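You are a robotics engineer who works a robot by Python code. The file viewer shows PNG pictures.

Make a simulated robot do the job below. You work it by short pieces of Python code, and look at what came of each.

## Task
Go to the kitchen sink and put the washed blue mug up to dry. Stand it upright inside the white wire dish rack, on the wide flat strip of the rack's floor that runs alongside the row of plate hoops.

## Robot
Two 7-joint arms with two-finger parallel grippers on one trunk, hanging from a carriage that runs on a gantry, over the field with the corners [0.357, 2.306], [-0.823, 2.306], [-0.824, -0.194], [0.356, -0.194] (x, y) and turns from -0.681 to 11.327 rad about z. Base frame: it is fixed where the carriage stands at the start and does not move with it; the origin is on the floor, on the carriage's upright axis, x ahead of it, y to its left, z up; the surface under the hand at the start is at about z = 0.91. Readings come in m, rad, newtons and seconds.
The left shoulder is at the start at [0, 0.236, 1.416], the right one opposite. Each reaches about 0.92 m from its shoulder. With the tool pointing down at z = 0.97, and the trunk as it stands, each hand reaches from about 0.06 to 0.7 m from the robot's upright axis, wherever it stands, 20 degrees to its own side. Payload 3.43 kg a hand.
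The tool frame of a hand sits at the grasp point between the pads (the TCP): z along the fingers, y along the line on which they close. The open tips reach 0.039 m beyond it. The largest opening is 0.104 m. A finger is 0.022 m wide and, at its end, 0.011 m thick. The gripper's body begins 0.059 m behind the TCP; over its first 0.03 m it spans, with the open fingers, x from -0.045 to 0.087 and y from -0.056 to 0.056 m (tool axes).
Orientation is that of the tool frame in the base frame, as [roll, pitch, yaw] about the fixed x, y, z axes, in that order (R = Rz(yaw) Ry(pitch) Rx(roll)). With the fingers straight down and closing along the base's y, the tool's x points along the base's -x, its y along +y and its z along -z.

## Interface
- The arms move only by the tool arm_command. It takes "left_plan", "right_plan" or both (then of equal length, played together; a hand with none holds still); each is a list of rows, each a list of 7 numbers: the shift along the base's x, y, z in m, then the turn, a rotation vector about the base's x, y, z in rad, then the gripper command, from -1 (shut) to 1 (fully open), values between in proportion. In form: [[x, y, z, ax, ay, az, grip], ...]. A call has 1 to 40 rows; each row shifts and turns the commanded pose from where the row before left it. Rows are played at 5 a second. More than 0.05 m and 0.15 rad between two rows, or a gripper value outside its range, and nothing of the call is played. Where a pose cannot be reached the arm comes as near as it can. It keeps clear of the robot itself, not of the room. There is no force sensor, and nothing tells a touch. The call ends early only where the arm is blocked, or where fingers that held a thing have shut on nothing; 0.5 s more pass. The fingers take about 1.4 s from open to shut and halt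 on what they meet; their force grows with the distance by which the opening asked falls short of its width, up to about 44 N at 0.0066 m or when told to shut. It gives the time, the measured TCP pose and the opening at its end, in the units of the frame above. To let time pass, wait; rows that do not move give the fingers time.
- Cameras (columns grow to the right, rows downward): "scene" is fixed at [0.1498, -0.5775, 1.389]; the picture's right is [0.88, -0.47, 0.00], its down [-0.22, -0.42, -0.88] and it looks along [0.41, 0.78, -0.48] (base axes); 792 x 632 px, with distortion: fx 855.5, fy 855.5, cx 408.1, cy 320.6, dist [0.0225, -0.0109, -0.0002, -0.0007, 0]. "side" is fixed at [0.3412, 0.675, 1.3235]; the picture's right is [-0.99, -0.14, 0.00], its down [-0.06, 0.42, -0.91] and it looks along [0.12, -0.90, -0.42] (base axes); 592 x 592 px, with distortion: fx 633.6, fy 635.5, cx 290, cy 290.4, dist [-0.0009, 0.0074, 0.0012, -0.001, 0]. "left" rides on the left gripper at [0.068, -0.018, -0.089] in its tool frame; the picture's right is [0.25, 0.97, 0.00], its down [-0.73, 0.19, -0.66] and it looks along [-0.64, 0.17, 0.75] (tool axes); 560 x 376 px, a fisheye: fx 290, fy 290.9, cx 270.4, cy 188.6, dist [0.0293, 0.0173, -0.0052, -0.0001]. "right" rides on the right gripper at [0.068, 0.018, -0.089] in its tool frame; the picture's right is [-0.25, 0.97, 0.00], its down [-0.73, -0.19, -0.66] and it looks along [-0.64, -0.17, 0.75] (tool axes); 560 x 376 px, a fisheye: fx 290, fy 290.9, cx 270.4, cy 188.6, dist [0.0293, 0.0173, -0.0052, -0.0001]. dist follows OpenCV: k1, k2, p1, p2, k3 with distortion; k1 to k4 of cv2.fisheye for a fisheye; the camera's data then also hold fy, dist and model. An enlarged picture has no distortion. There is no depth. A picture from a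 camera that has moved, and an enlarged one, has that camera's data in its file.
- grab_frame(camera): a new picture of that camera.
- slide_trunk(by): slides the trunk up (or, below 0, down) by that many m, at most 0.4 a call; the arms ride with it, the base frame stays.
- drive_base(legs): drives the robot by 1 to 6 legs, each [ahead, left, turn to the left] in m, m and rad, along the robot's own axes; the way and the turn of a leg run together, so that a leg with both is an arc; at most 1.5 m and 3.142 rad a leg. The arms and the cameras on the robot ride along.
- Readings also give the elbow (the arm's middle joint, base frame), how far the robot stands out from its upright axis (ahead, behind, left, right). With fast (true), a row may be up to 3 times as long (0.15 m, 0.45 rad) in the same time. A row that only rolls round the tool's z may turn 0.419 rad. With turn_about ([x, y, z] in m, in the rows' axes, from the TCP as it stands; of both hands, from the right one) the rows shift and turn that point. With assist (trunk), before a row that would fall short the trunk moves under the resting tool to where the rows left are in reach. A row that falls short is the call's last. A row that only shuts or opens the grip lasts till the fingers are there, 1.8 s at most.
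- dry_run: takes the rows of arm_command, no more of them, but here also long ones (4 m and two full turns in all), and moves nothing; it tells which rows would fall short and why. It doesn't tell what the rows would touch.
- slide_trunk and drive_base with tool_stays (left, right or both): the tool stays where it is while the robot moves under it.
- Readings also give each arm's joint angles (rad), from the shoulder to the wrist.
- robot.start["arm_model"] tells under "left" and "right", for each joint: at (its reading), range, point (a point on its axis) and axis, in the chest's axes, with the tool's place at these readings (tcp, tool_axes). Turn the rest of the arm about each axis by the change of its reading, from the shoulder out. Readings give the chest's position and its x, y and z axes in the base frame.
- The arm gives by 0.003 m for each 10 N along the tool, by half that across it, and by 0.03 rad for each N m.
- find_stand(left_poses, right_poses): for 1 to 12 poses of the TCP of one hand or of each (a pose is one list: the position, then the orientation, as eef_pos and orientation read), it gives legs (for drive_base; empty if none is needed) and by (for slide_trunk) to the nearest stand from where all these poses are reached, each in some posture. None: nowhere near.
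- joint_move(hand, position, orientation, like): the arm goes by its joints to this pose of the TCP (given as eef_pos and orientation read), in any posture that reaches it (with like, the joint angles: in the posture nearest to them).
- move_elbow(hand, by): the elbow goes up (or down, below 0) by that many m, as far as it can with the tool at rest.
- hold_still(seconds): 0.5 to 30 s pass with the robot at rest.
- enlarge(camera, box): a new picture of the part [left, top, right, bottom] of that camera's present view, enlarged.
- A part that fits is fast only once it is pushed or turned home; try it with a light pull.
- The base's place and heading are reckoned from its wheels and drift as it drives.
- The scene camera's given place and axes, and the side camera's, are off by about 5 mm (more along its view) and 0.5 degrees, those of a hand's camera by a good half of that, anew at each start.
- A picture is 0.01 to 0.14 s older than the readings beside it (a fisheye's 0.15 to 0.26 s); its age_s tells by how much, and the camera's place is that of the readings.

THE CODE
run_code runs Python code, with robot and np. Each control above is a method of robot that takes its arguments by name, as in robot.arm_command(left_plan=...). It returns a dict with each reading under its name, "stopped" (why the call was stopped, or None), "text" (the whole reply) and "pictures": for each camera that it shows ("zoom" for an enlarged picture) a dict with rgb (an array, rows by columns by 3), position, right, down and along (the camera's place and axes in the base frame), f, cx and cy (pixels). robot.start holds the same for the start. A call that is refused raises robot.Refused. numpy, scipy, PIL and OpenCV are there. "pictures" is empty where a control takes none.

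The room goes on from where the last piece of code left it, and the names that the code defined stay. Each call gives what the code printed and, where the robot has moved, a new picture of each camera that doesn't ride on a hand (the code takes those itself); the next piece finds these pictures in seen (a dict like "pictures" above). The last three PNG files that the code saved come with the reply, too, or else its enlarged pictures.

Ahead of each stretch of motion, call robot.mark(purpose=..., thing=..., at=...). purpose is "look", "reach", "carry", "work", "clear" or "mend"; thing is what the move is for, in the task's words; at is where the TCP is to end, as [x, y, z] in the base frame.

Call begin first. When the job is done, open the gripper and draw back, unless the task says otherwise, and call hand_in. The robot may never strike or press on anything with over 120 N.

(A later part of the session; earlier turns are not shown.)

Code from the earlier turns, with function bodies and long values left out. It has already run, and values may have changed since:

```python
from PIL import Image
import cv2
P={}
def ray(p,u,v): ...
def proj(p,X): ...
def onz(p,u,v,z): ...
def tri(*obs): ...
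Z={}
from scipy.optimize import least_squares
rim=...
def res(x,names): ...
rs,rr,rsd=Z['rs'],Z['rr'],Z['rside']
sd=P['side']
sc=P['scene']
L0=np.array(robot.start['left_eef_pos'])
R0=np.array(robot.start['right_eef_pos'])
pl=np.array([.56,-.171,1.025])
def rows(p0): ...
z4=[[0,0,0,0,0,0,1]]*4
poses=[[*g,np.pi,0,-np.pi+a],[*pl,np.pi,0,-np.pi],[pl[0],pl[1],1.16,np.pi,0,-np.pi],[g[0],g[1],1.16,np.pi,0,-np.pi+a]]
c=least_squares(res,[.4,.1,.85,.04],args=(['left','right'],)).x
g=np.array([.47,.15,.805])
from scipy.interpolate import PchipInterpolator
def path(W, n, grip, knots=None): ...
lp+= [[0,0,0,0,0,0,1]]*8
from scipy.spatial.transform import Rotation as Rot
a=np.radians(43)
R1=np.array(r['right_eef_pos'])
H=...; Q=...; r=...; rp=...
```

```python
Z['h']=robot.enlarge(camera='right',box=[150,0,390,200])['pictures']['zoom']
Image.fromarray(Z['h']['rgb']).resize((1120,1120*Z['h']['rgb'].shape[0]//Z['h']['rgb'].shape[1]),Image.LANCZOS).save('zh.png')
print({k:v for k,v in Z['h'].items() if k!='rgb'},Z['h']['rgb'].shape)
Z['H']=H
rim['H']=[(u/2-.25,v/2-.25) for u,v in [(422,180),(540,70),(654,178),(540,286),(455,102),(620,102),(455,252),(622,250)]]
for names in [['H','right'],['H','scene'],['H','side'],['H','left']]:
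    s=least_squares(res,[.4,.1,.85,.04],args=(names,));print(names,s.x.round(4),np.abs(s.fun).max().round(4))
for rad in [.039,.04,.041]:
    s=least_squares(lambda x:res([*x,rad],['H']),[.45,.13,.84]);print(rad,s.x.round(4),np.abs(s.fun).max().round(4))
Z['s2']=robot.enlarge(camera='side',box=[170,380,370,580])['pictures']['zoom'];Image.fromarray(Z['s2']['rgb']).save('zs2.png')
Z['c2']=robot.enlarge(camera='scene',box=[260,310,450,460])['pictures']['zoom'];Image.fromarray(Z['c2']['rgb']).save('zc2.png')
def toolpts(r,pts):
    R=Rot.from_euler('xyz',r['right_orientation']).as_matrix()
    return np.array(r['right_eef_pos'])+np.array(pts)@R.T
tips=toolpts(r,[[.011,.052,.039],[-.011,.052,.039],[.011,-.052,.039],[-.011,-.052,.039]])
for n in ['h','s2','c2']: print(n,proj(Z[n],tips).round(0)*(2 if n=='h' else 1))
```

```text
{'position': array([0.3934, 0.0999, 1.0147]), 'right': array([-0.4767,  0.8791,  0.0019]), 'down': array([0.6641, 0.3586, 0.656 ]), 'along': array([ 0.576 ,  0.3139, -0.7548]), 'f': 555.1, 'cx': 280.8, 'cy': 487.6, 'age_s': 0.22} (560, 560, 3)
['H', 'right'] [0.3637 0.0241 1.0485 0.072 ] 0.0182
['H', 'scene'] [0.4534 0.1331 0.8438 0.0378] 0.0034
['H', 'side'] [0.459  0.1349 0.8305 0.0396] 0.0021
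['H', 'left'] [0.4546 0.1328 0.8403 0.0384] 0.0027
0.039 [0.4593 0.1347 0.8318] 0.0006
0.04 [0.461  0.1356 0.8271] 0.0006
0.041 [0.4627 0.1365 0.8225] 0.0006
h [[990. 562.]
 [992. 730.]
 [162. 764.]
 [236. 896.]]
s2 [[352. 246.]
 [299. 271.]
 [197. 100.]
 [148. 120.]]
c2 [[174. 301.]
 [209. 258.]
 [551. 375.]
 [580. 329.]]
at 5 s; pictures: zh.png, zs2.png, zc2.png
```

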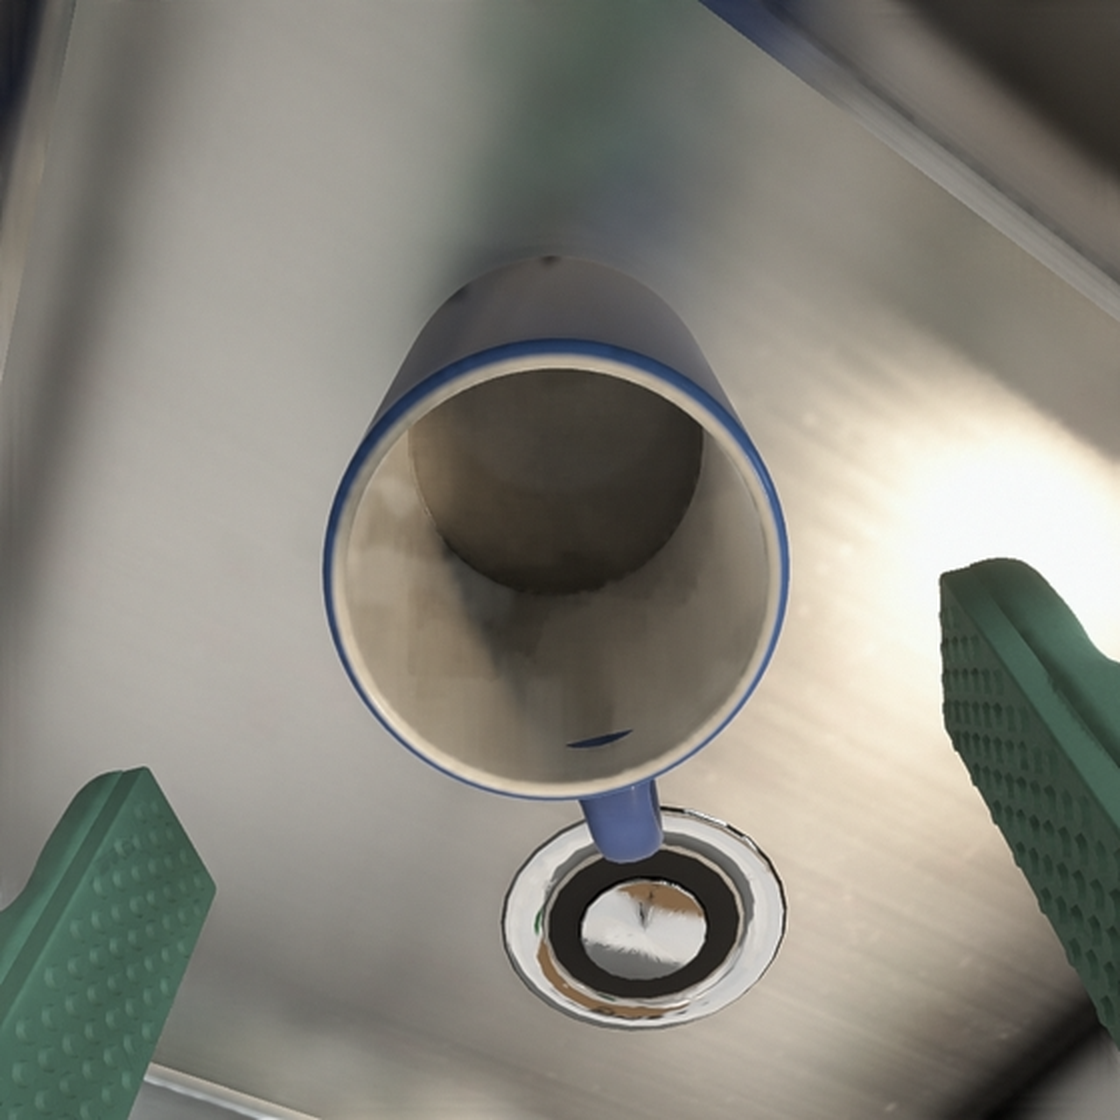

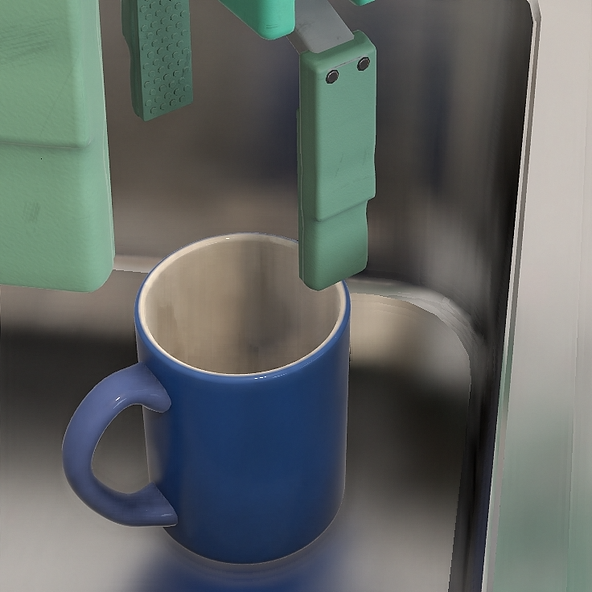

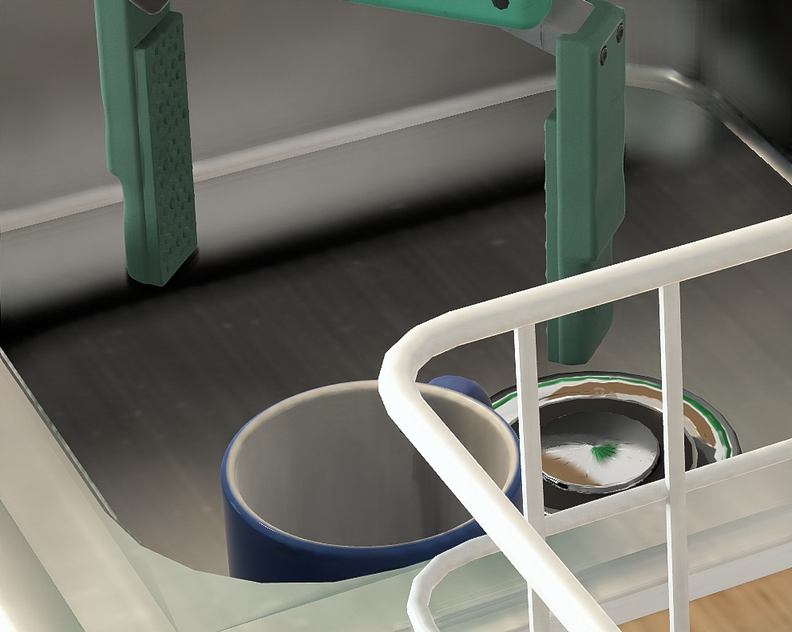

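```python
rim['h']=[(u/2-.25,v/2-.25) for u,v in [(322,575),(555,339),(790,570),(555,801),(390,410),(720,408),(395,738),(715,738)]]
camof={'side':'side','rside':'side','s2':'side','scene':'scene','rs':'scene','c2':'scene','left':'left','right':'right','rr':'right','h':'right','H':'right'}
cams=['scene','side','left','right']
def corr(p,e):
    q=dict(p);B=np.stack([p['right'],p['down'],p['along']],1)
    q['position']=np.array(p['position'])+B@e[:3]
    B2=B@Rot.from_rotvec(e[3:6]).as_matrix()
    q['right'],q['down'],q['along']=B2.T
    return q
r_pre=r
known=[]
for n,obs in {'h':[(470,287.3),(472.3,365),(73.8,383.3),(107.8,443.8)],'s2':[None,(300,277),(193,102),(144,121)],'c2':[(163,287),(197,247),(548,360),None]}.items():
    for X,o in zip(tips,obs):
        if o: known.append((n,o,X))
free=[[('rs',a_),('rr',b_)] for a_,b_ in [((430,538),(143,214)),((489,513),(157,256)),((545,488),(170,294)),((312,414),(269,183)),((366,395),(276,228)),((421,375),(283,268)),((472,355),(289,304))]]
free+=[[('rs',(142,180)),('rside',(455,293)),('rr',(441,88))],[('rs',(238,152)),('rside',(385,289)),('rr',(437,214))],[('rs',(660,232)),('rside',(59,405)),('rr',(365,438))],[('rs',(100,437)),('rside',(494,434))]]
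def ba(x):
    E={c:x[6*i:6*i+6] for i,c in enumerate(cams)};m=x[24:28];Xs=x[28:].reshape(-1,3)
    C={n:corr(Z[n],E[c]) for n,c in camof.items()}
    out=[]
    for c in cams:
        k=1 if c in('scene','side') else .6
        out+=list(E[c]/(k*np.array([.004,.004,.008,.007,.007,.007])))
    for n,o,X in known:
        p,d=ray(C[n],*o);out+=list(np.cross(X-p,d)/.001)
    for X,ob in zip(Xs,free):
        for n,o in ob:
            p,d=ray(C[n],*o);out+=list(np.cross(X-p,d)/.001)
    for n in ['side','scene','left','right','h']:
        for u,v in rim[n]: out.append((np.linalg.norm(onz(C[n],u,v,m[2])[:2]-m[:2])-m[3])/.001)
    return np.array(out)
x0=np.r_[np.zeros(24),.456,.134,.835,.039,np.concatenate([tri(*[(Z[n],*o) for n,o in ob])[0] for ob in free])]
s=least_squares(ba,x0,loss='soft_l1',x_scale=.001);xs=s.x
print(xs[:24].reshape(4,6).round(4));print('mug',xs[24:28].round(4));print(xs[28:].reshape(-1,3).round(4));print(np.abs(s.fun).max(),np.sqrt((s.fun**2).mean()))
E={c:xs[6*i:6*i+6] for i,c in enumerate(cams)};mug=xs[24:28]
cs=corr(Z['side'],E['side'])
for zb in [.73,.735,.74,.745,.75]:
    print(zb,[float((np.linalg.norm(onz(cs,u,v,zb)[:2]-mug[:2])).round(4)) for u,v in [(350,552),(440,524),(280,538)]])
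h=onz(corr(Z['h'],E['right']),314,422,mug[2]-.02);print(np.degrees(np.arctan2(h[1]-mug[1],h[0]-mug[0])))
```

```text
[[ 0.0026  0.0017  0.0056 -0.0028 -0.0005  0.0016]
 [-0.0005  0.0003  0.0048  0.001   0.0006 -0.0053]
 [ 0.0028  0.      0.0057 -0.0004  0.0027  0.0013]
 [ 0.0022  0.0017 -0.0064  0.0028  0.0118 -0.004 ]]
mug [0.456  0.1377 0.8355 0.0395]
[[ 0.4723 -0.2394  0.931 ]
 [ 0.5027 -0.2396  0.9308]
 [ 0.5331 -0.2394  0.9309]
 [ 0.4727 -0.155   0.9314]
 [ 0.5026 -0.1552  0.9307]
 [ 0.5334 -0.155   0.93  ]
 [ 0.5634 -0.155   0.9304]
 [ 0.4215 -0.0874  1.0327]
 [ 0.472  -0.0866  1.0329]
 [ 0.7419 -0.1023  0.9123]
 [ 0.3908 -0.1045  0.912 ]]
2.809904069600872 0.46634783328081253
0.73 [0.026, 0.0295, 0.0285]
0.735 [0.0304, 0.0323, 0.0316]
0.74 [0.0348, 0.0355, 0.0351]
0.745 [0.0391, 0.0389, 0.0387]
0.75 [0.0435, 0.0425, 0.0426]
43.31385899720926
at 5 s; pictures: none, as the robot has not moved
```

```python
g=np.array([.456,.137,.819])
robot.mark(purpose='reach',thing='blue mug',at=g.tolist())
p0=np.array(r['right_eef_pos'])
rp,Q=path([[*p0,0],[*g,0]],7,1)
rp+=[[0,0,0,0,0,0,-1]]
d=robot.dry_run(right_plan=rp)['text'];print(d)
if 'every row' in d:
    r=robot.arm_command(right_plan=rp);print(r['text']);r_grasp=r
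    H2=robot.grab_frame(camera='right')['pictures']['right']
    Image.fromarray(H2['rgb']).resize((1120,752),Image.LANCZOS).save('right.png')
    Z['s3']=robot.enlarge(camera='side',box=[170,380,370,580])['pictures']['zoom'];Image.fromarray(Z['s3']['rgb']).save('zs3.png')
```

```text
every row is in reach
t: 8.0
left_eef_pos: [0.4268, 0.3735, 1.1464]
left_orientation: [3.141, 0.0, 3.141]
left_gripper_width: 0.104
left_joint angles: [-0.054, -0.508, 1.491, 1.077, 1.848, 2.859, 1.902]
left_elbow: [0.0768, 0.3933, 1.2128]
right_eef_pos: [0.4563, 0.1379, 0.8192]
right_orientation: [-3.141, 0.002, -2.389]
right_gripper_width: 0.0781
right_joint angles: [-0.435, 0.099, 0.536, 0.726, 2.655, 1.627, 2.337]
right_elbow: [0.1294, -0.0137, 1.1452]
right joints allow a turn about the tool's z of: [0.698, -5.411]
trunk travel left (down, up): [-0.509, 0.131]
robot x, y, heading: [0.003, 0.1628, -0.003]
stands out: [0.512, 0.153, 0.311, 0.33]
chest position: [-0.0004, 0.1631, 1.4155]
chest axes: [[1.0, -0.0018, 0.0], [0.0018, 1.0, 0.0], [0.0, 0.0, 1.0]]
at 8 s; pictures: scene, side, right.png, zs3.png
```

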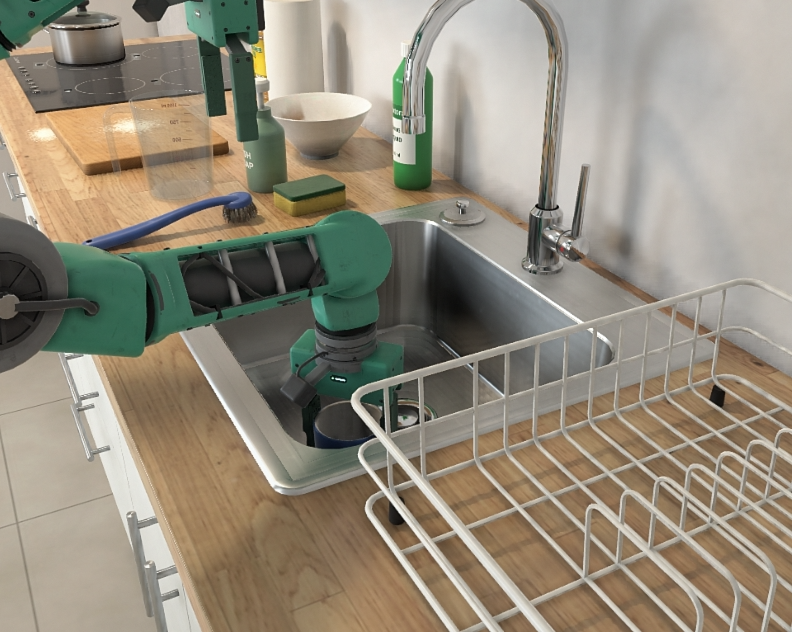

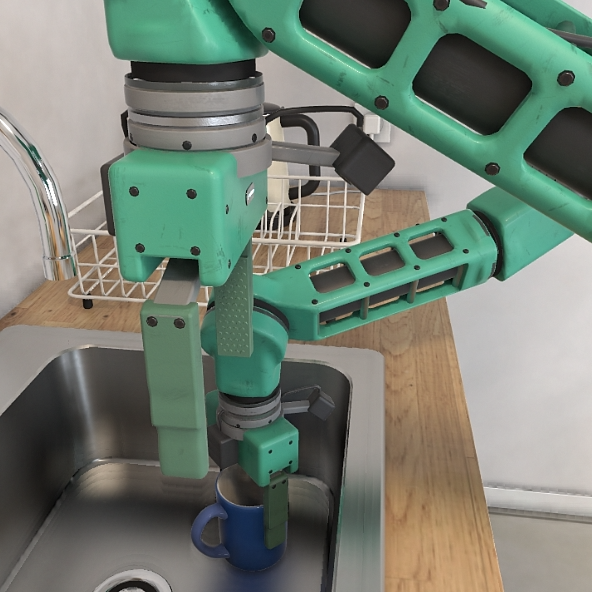

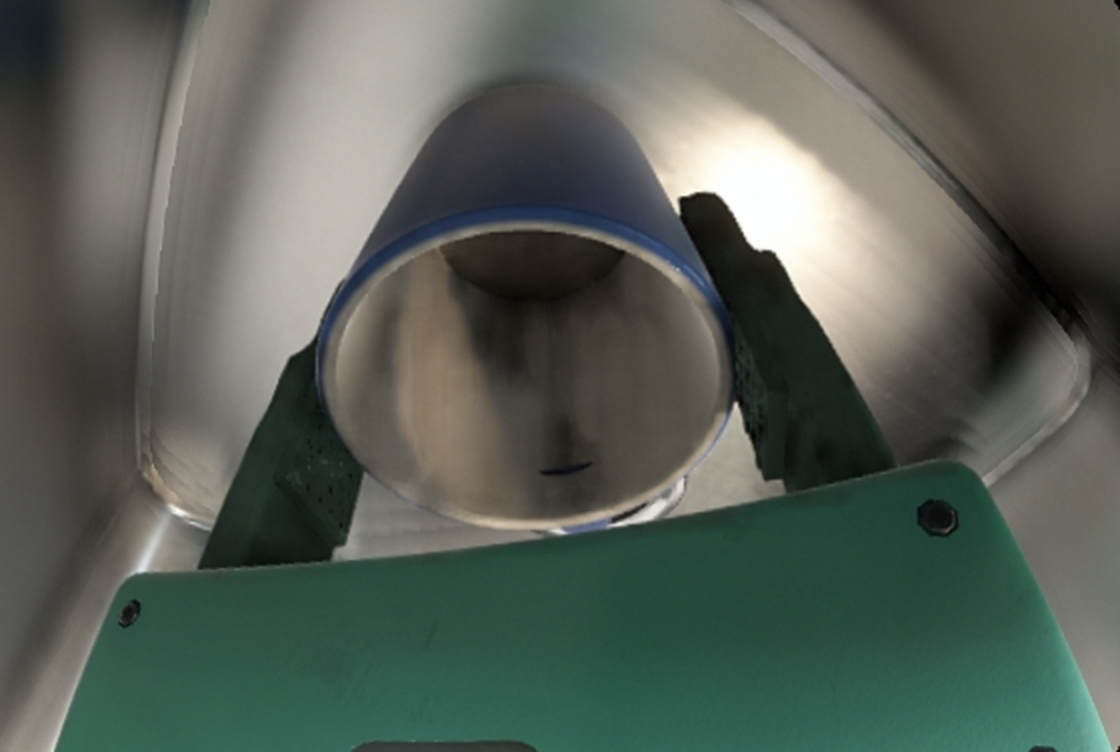

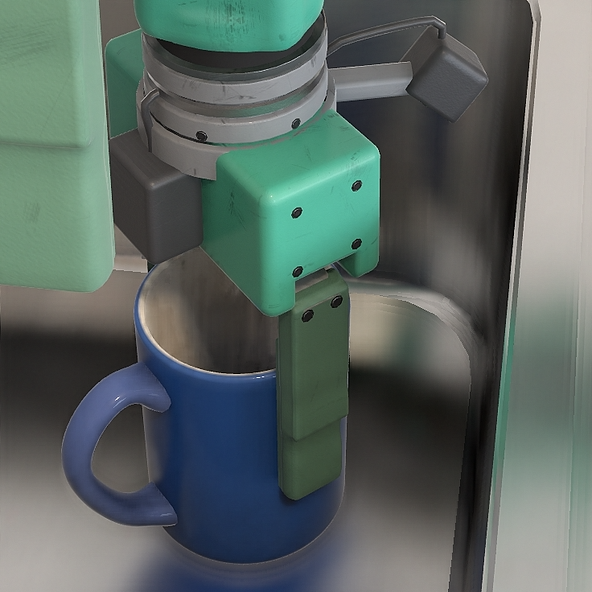

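```python
robot.mark(purpose='carry',thing='blue mug',at=[.562,-.168,1.012])
p0=np.array(r['right_eef_pos'])
rp,Q=path([[*p0,0],[.458,.131,.96,0],[.475,.078,1.10,0],[.505,-.005,1.155,0],[.552,-.138,1.157,0],[.562,-.168,1.135,0]],23,-1)
print(Q.round(3),np.linalg.norm(np.array(rp)[:,:3],axis=1).max())
d=robot.dry_run(right_plan=rp+[[0,0,-.13,0,0,0,-1]])['text'];print(d)
if 'every row' in d:
    r=robot.arm_command(right_plan=rp);print(r['text'])
    H3=robot.grab_frame(camera='right')['pictures']['right']
    Image.fromarray(H3['rgb']).resize((1120,752),Image.LANCZOS).save('right.png')
    Z['c4']=robot.enlarge(camera='scene',box=[480,180,792,560])['pictures']['zoom'];Image.fromarray(Z['c4']['rgb']).save('zc4.png')
```

```text
[[ 0.456  0.138  0.819  0.   ]
 [ 0.456  0.138  0.822  0.   ]
 [ 0.456  0.138  0.831  0.   ]
 [ 0.456  0.138  0.846  0.   ]
 [ 0.457  0.137  0.867  0.   ]
 [ 0.457  0.136  0.893  0.   ]
 [ 0.457  0.134  0.924  0.   ]
 [ 0.458  0.131  0.957  0.   ]
 [ 0.459  0.126  0.99   0.   ]
 [ 0.462  0.117  1.024  0.   ]
 [ 0.467  0.104  1.056  0.   ]
 [ 0.472  0.088  1.085  0.   ]
 [ 0.477  0.071  1.109  0.   ]
 [ 0.486  0.046  1.132  0.   ]
 [ 0.497  0.017  1.15   0.   ]
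 [ 0.508 -0.013  1.155  0.   ]
 [ 0.519 -0.044  1.156  0.   ]
 [ 0.531 -0.077  1.157  0.   ]
 [ 0.541 -0.108  1.157  0.   ]
 [ 0.55  -0.131  1.157  0.   ]
 [ 0.555 -0.148  1.153  0.   ]
 [ 0.559 -0.159  1.144  0.   ]
 [ 0.561 -0.166  1.137  0.   ]
 [ 0.562 -0.168  1.135  0.   ]] 0.0359716496013441
every row is in reach
t: 13.0
left_eef_pos: [0.4266, 0.3735, 1.1463]
left_orientation: [3.141, 0.0, 3.141]
left_gripper_width: 0.104
left_joint angles: [-0.054, -0.496, 1.457, 1.101, 1.84, 2.868, 1.894]
left_elbow: [0.0768, 0.3933, 1.2128]
right_eef_pos: [0.5619, -0.1716, 1.1343]
right_orientation: [3.14, 0.001, -2.389]
right_gripper_width: 0.0781
right_joint angles: [0.169, 0.237, 1.059, 0.623, 2.171, 2.482, 1.248]
right_elbow: [0.2016, -0.1095, 1.256]
right joints allow a turn about the tool's z of: [1.92, -4.363]
trunk travel left (down, up): [-0.509, 0.131]
robot x, y, heading: [0.003, 0.1628, -0.003]
stands out: [0.623, 0.152, 0.311, 0.39]
chest position: [-0.0003, 0.1622, 1.4197]
chest axes: [[1.0, -0.0018, -0.0002], [0.0018, 1.0, 0.0001], [0.0002, -0.0001, 1.0]]
at 13 s; pictures: scene, side, right.png, zc4.png
```

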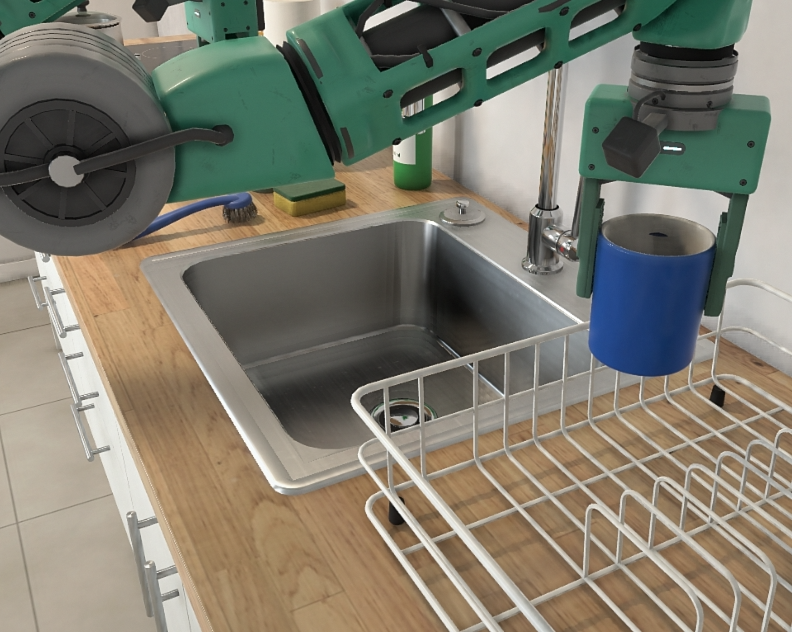

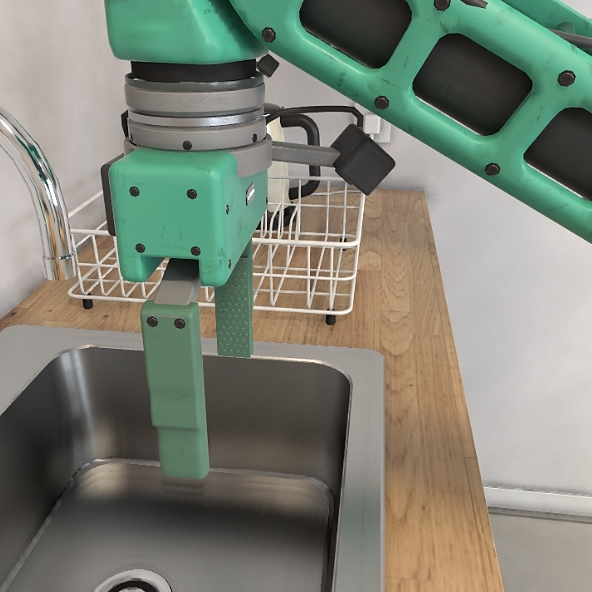

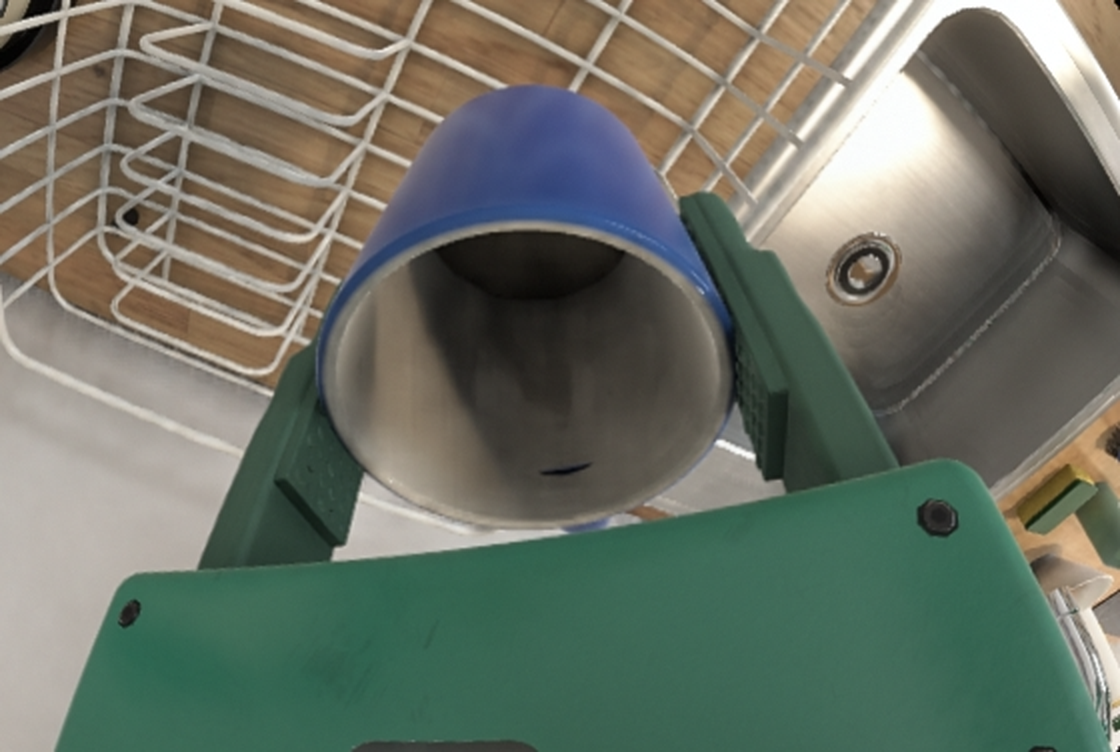

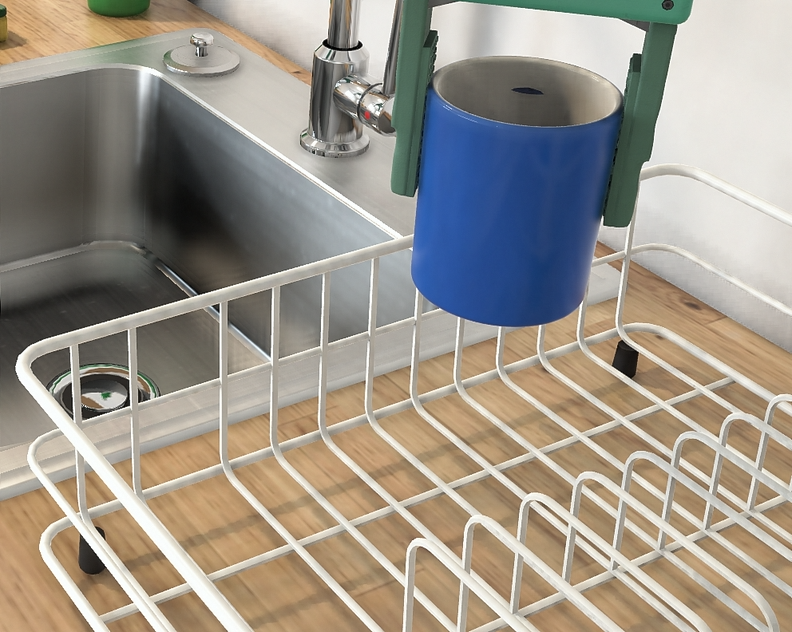

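```python
r_over=r
Z['h4']=robot.enlarge(camera='right',box=[150,0,400,110])['pictures']['zoom']
def draw(p,e,pts,name,sc_=2):
    im=cv2.resize(p['rgb'],None,fx=sc_,fy=sc_,interpolation=cv2.INTER_CUBIC)
    for u,v in proj(corr(p,e),pts):
        cv2.circle(im,(int(round((u+.5)*sc_)),int(round((v+.5)*sc_))),2,(255,0,0),-1)
    Image.fromarray(im).save(name)
def circ(c,rad,n=40):
    t=np.linspace(0,2*np.pi,n,endpoint=False);return np.array(c)+rad*np.stack([np.cos(t),np.sin(t),0*t],1)
Xs=xs[28:].reshape(-1,3)
p0=np.array(r['right_eef_pos'])
pts=np.vstack([Xs,circ(p0+[0,0,.0163],.0395),circ(p0-[0,0,.079],.036)])
draw(Z['h4'],E['right'],pts,'h4.png');draw(Z['c4'],E['scene'],pts,'c4.png')
print(proj(corr(Z['h4'],E['right']),Xs).round(1)*2)
```

```text
[[ 429.2  -56.6]
 [ 365.   135.4]
 [ 311.6  300.6]
 [ 785.6  231.2]
 [ 704.2  379. ]
 [ 632.6  511.8]
 [ 571.6  625.2]
 [1559.6  127.2]
 [1240.8  503.4]
 [ 454.8 1110.8]
 [1224.4  -78.6]]
at 13 s; pictures: h4.png, c4.png
```

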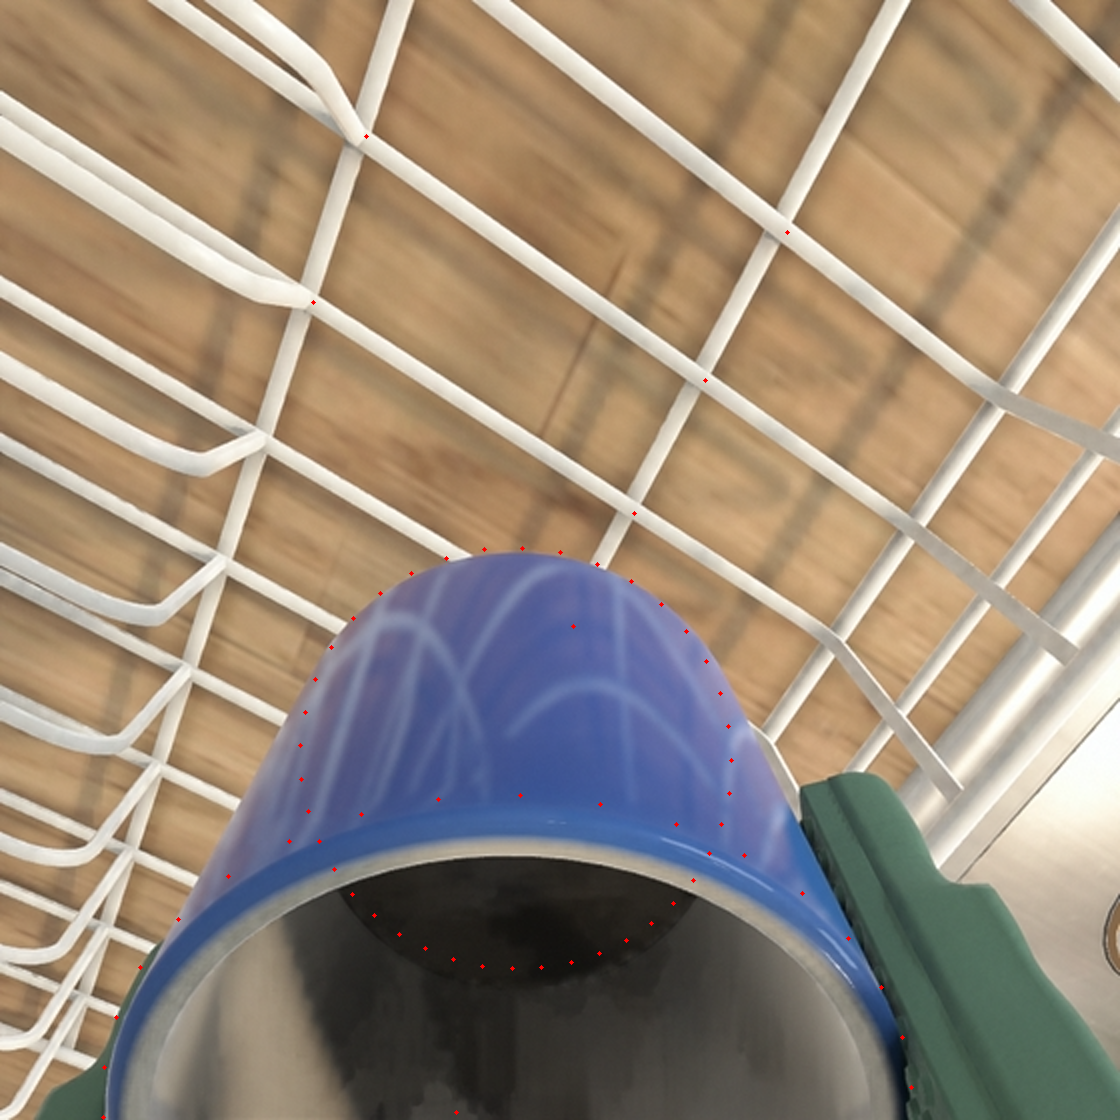

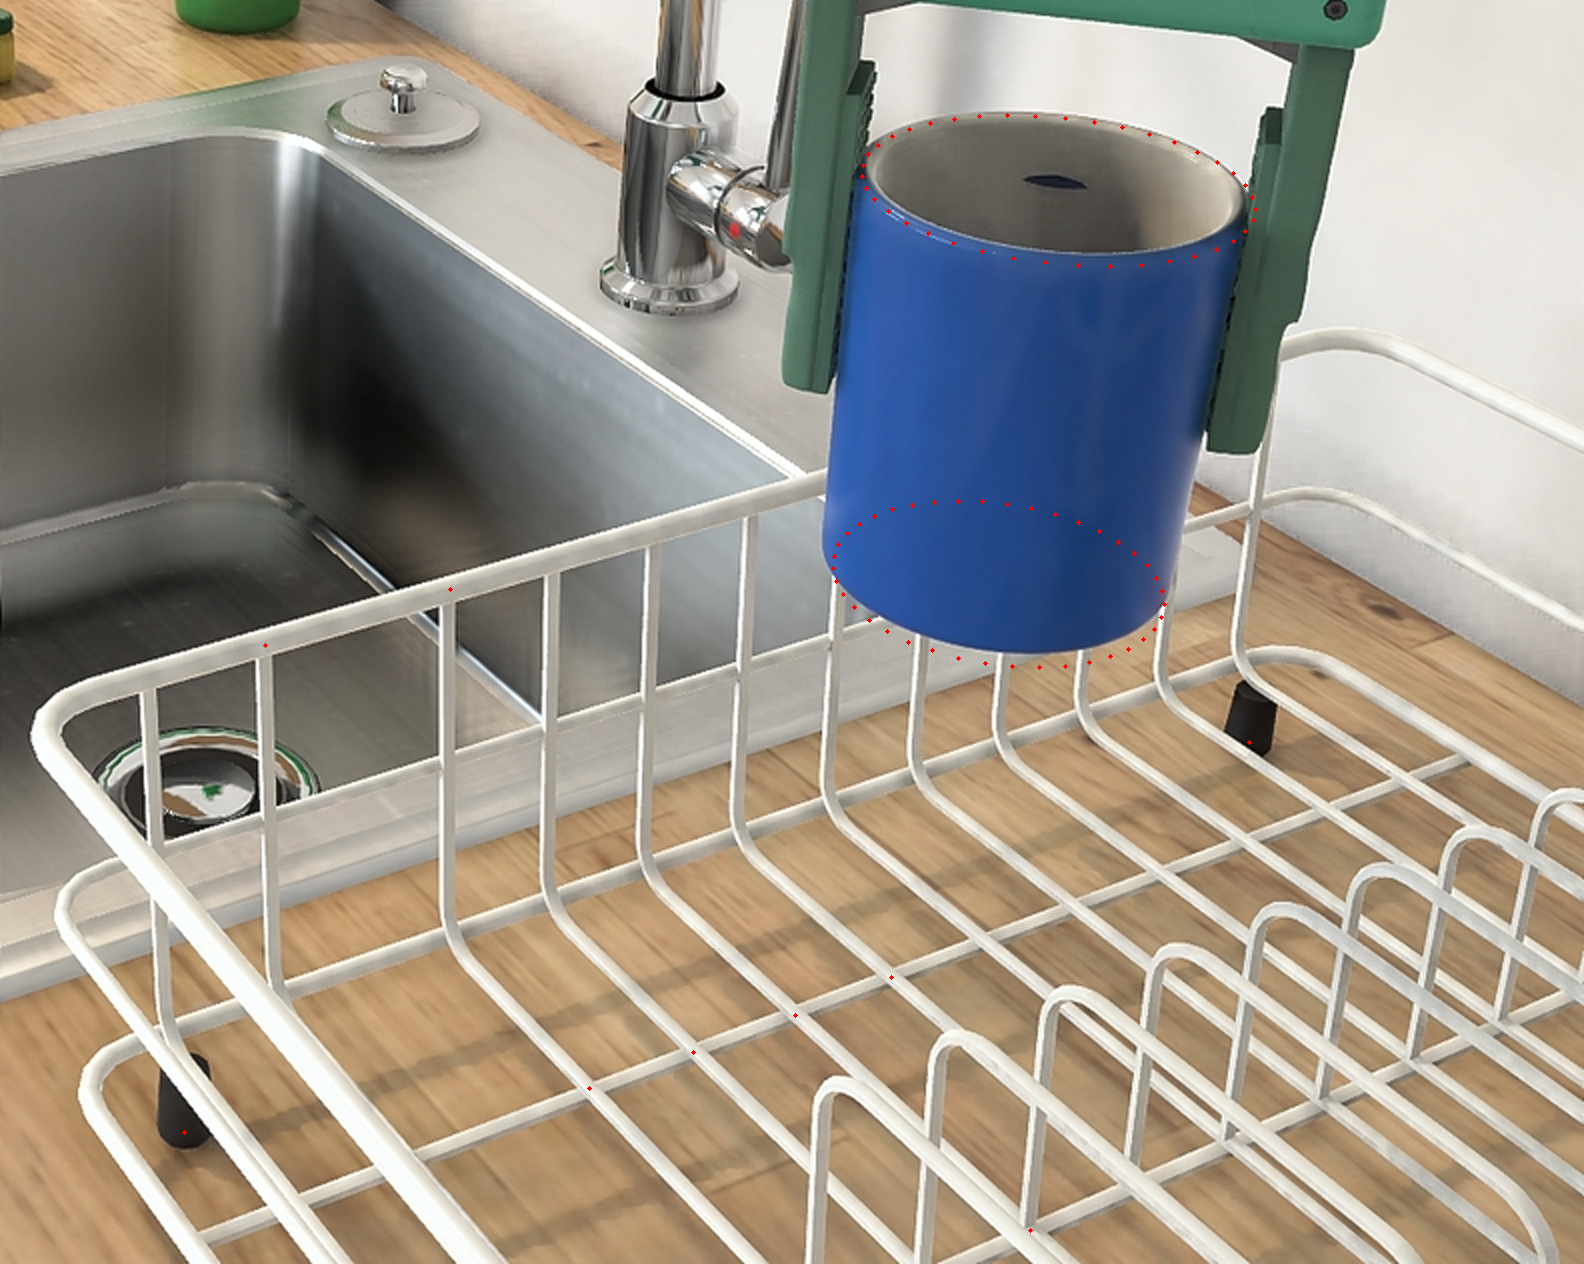

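```python
pl=np.array([.563,-.169,1.0095])
robot.mark(purpose='carry',thing='blue mug',at=pl.tolist())
D=pl-p0
w=np.array([6,15,22,24,22,16,10,6,3,1.5]);w/=w.sum()
rp=[[*map(float,D*k),0,0,0,-1] for k in w]
r=robot.arm_command(right_plan=rp);print(r['text'])
H5=robot.grab_frame(camera='right')['pictures']['right']
Image.fromarray(H5['rgb']).resize((1120,752),Image.LANCZOS).save('right.png')
Z['c5']=robot.enlarge(camera='scene',box=[520,340,740,530])['pictures']['zoom']
p1=np.array(r['right_eef_pos'])
pts=np.vstack([Xs,circ(p1+[0,0,.0163],.0395),circ(p1-[0,0,.0753],.036)])
draw(Z['c5'],E['scene'],pts,'c5.png')
Z['h5']=robot.enlarge(camera='right',box=[150,0,400,110])['pictures']['zoom'];draw(Z['h5'],E['right'],pts,'h5.png')
```

```text
t: 15.4
left_eef_pos: [0.4267, 0.3734, 1.1463]
left_orientation: [3.141, 0.0, 3.141]
left_gripper_width: 0.104
left_joint angles: [-0.054, -0.496, 1.457, 1.101, 1.84, 2.868, 1.894]
left_elbow: [0.0768, 0.3933, 1.2128]
right_eef_pos: [0.5637, -0.1663, 1.0116]
right_orientation: [-3.141, 0.002, -2.389]
right_gripper_width: 0.0781
right_joint angles: [0.162, 0.236, 0.763, 0.726, 2.403, 2.138, 1.487]
right_elbow: [0.1923, -0.1058, 1.2077]
right joints allow a turn about the tool's z of: [1.571, -4.538]
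trunk travel left (down, up): [-0.509, 0.131]
robot x, y, heading: [0.003, 0.1628, -0.003]
stands out: [0.628, 0.152, 0.311, 0.391]
chest position: [-0.0002, 0.1621, 1.4198]
chest axes: [[1.0, -0.0018, -0.0001], [0.0018, 1.0, 0.0], [0.0001, 0.0, 1.0]]
at 15 s; pictures: scene, side, right.png, c5.png, h5.png
```

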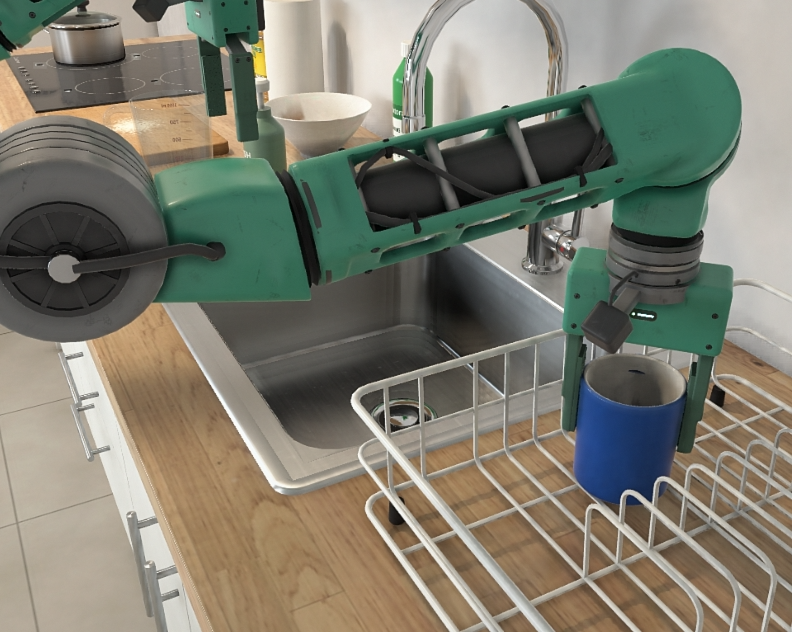

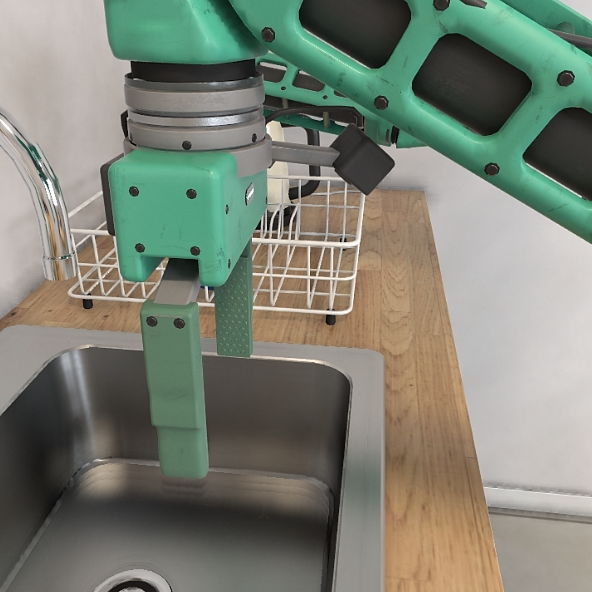

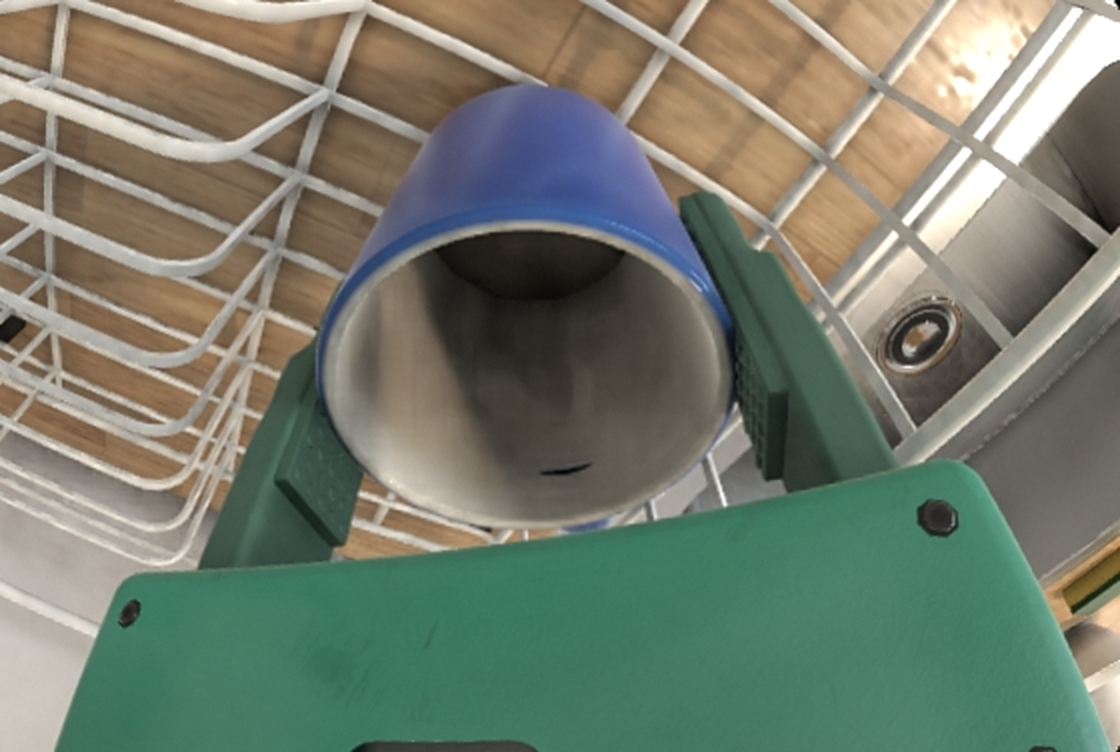

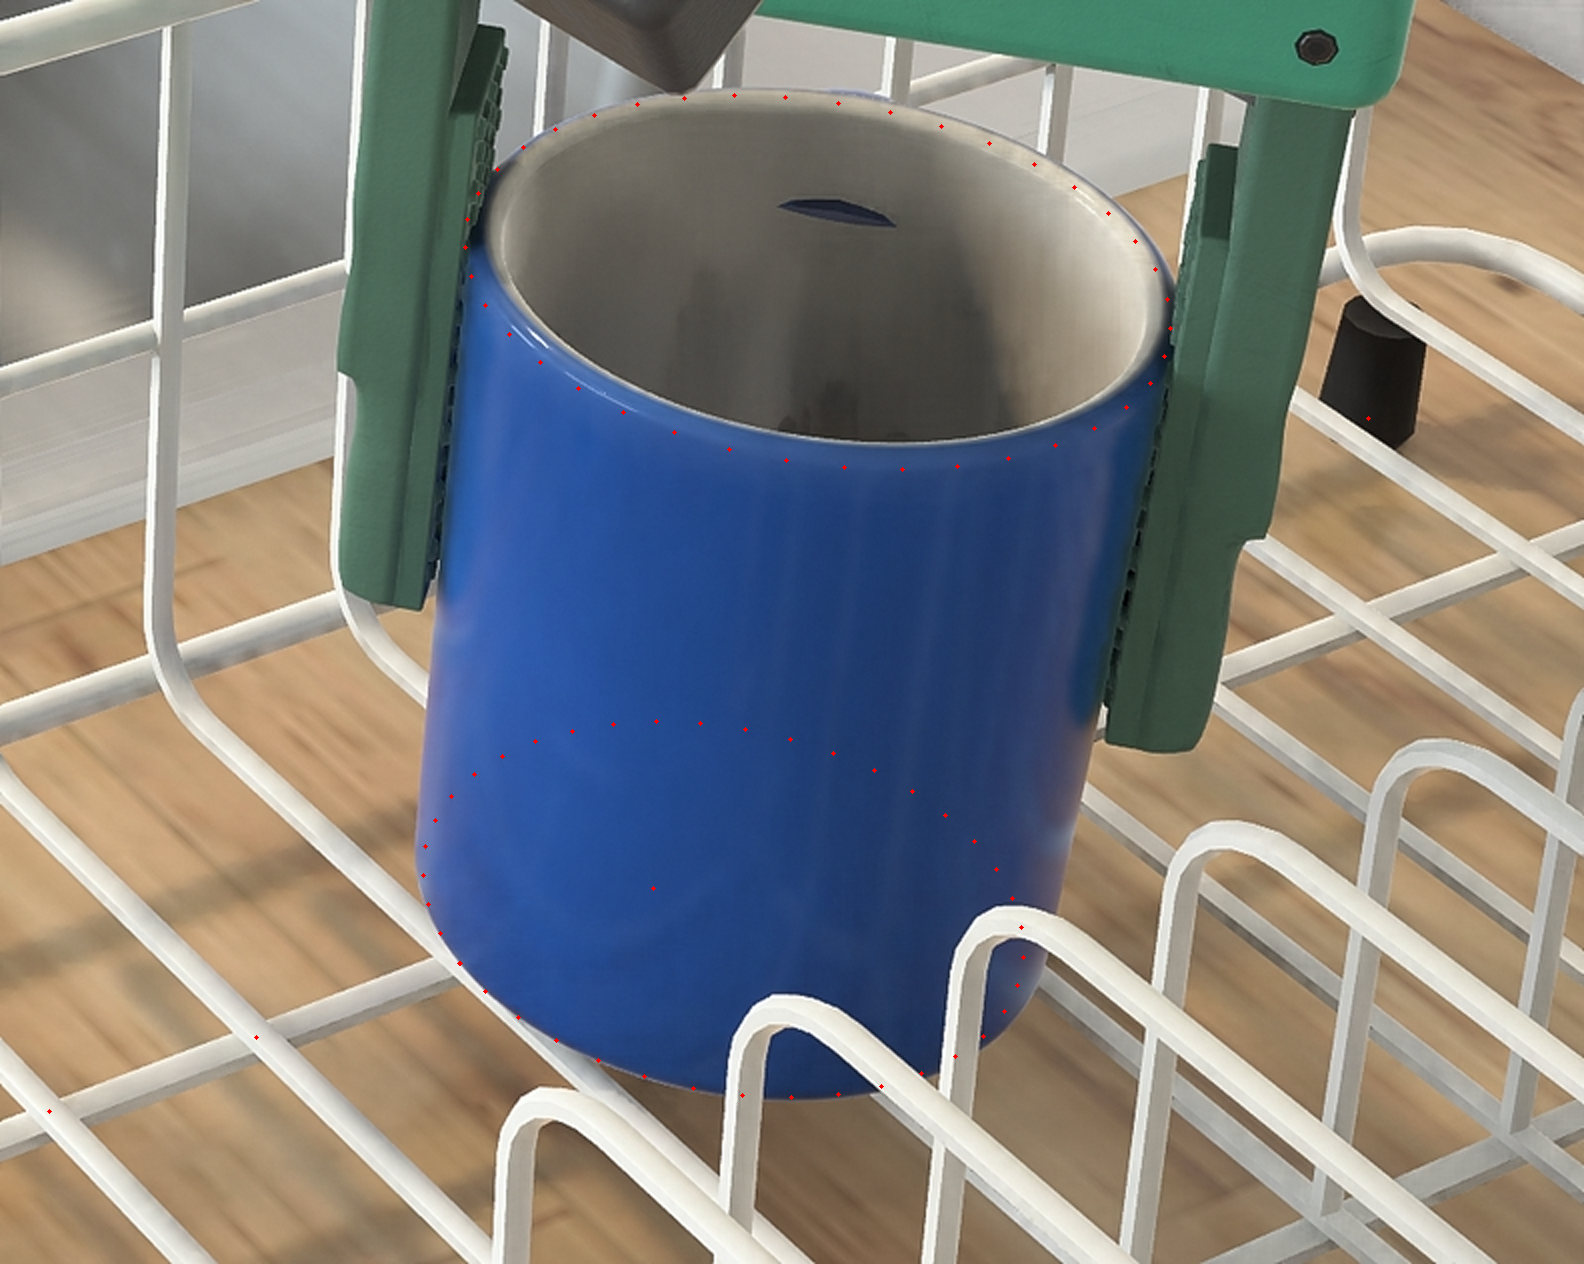

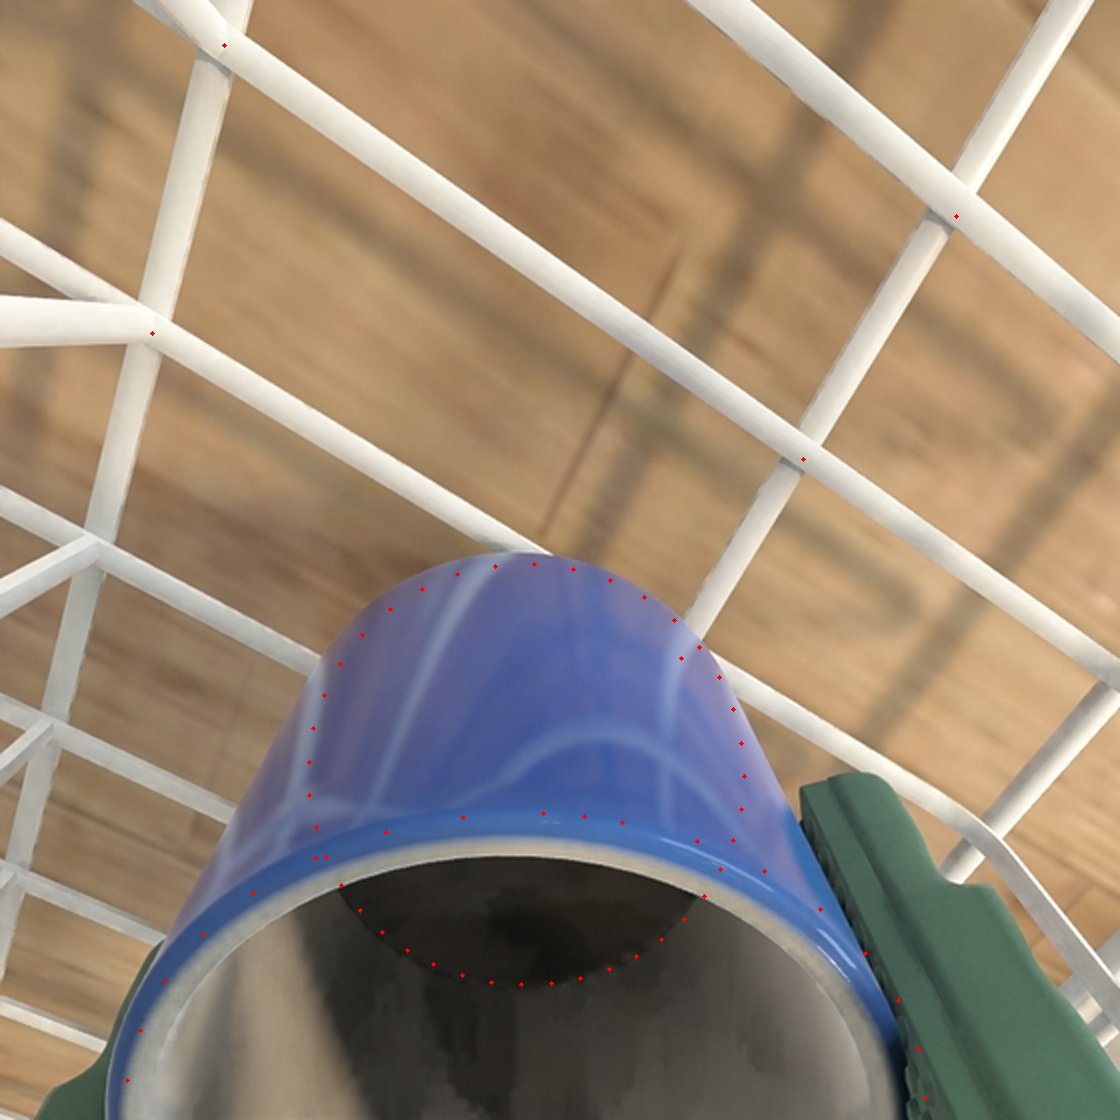

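```python
M=robot.start['arm_model']['right']
def fk(r):
    q=np.array(r['right_joint angles'])-np.array(M['at']);p=np.array(M['tcp'])
    for i in range(6,-1,-1):
        ax=np.array(M['axis'][i]);ax=ax/np.linalg.norm(ax);o=np.array(M['point'][i]);p=o+Rot.from_rotvec(ax*q[i]).apply(p-o)
    return np.array(r['chest position'])+p@np.array(r['chest axes'])
for x in [r_pre,r_grasp,r_over,r]: print(fk(x).round(4),x['right_eef_pos'])
ch=corr(Z['h5'],E['right']);ch4=corr(Z['h4'],E['right'])
W5=[[(800,72),(1100,327)],[(400,160),(1000,592)],[(250,383),(850,752)],[(200,607)],[(150,778)]]
W4=[[(600,89),(900,321)],[(500,232),(800,446)],[(450,392),(750,589)],[(380,512)],[(290,608)]]
for z in [.930,.933,.936]:
    for c_,W in [(ch,W5),(ch4,W4)]:
        xx=[np.mean([onz(c_,u/2-.5,v/2-.5,z)[0] for u,v in w_]) for w_ in W];print(z,np.round(xx,4),(xx[-1]-xx[0])/4)
print(proj(P['side'],[[.563,-.168,.935]]))
HL=robot.grab_frame(camera='left')['pictures']['left'];uv=proj(HL,[[.563,-.168,.96]])[0];print(uv)
Image.fromarray(HL['rgb']).resize((1120,752),Image.LANCZOS).save('left.png')
z_=robot.enlarge(camera='side',box=[150,240,250,340])['pictures']['zoom'];Image.fromarray(z_['rgb']).save('s5.png')
```

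```text
[0.4561 0.1357 0.9274] [0.4553, 0.1352, 0.9272]
[0.4553 0.1382 0.817 ] [0.4563, 0.1379, 0.8192]
[ 0.5611 -0.1706  1.1334] [0.5619, -0.1716, 1.1343]
[ 0.5638 -0.167   1.0129] [0.5637, -0.1663, 1.0116]
0.93 [0.4717 0.5017 0.5321 0.5629 0.5933] 0.03040719397234737
0.93 [0.4728 0.5024 0.5333 0.5637 0.5953] 0.03062321812229757
0.933 [0.4721 0.5017 0.5316 0.5618 0.5917] 0.02988800905742578
0.933 [0.4731 0.5023 0.533  0.563  0.5943] 0.030315349184536475
0.936 [0.4726 0.5016 0.531  0.5607 0.5901] 0.02936882414250419
0.936 [0.4733 0.5022 0.5326 0.5623 0.5933] 0.03000748024677538
[[219.41492843 280.68316116]]
[-76.43043629 108.08719411]
at 15 s; pictures: left.png, s5.png
```

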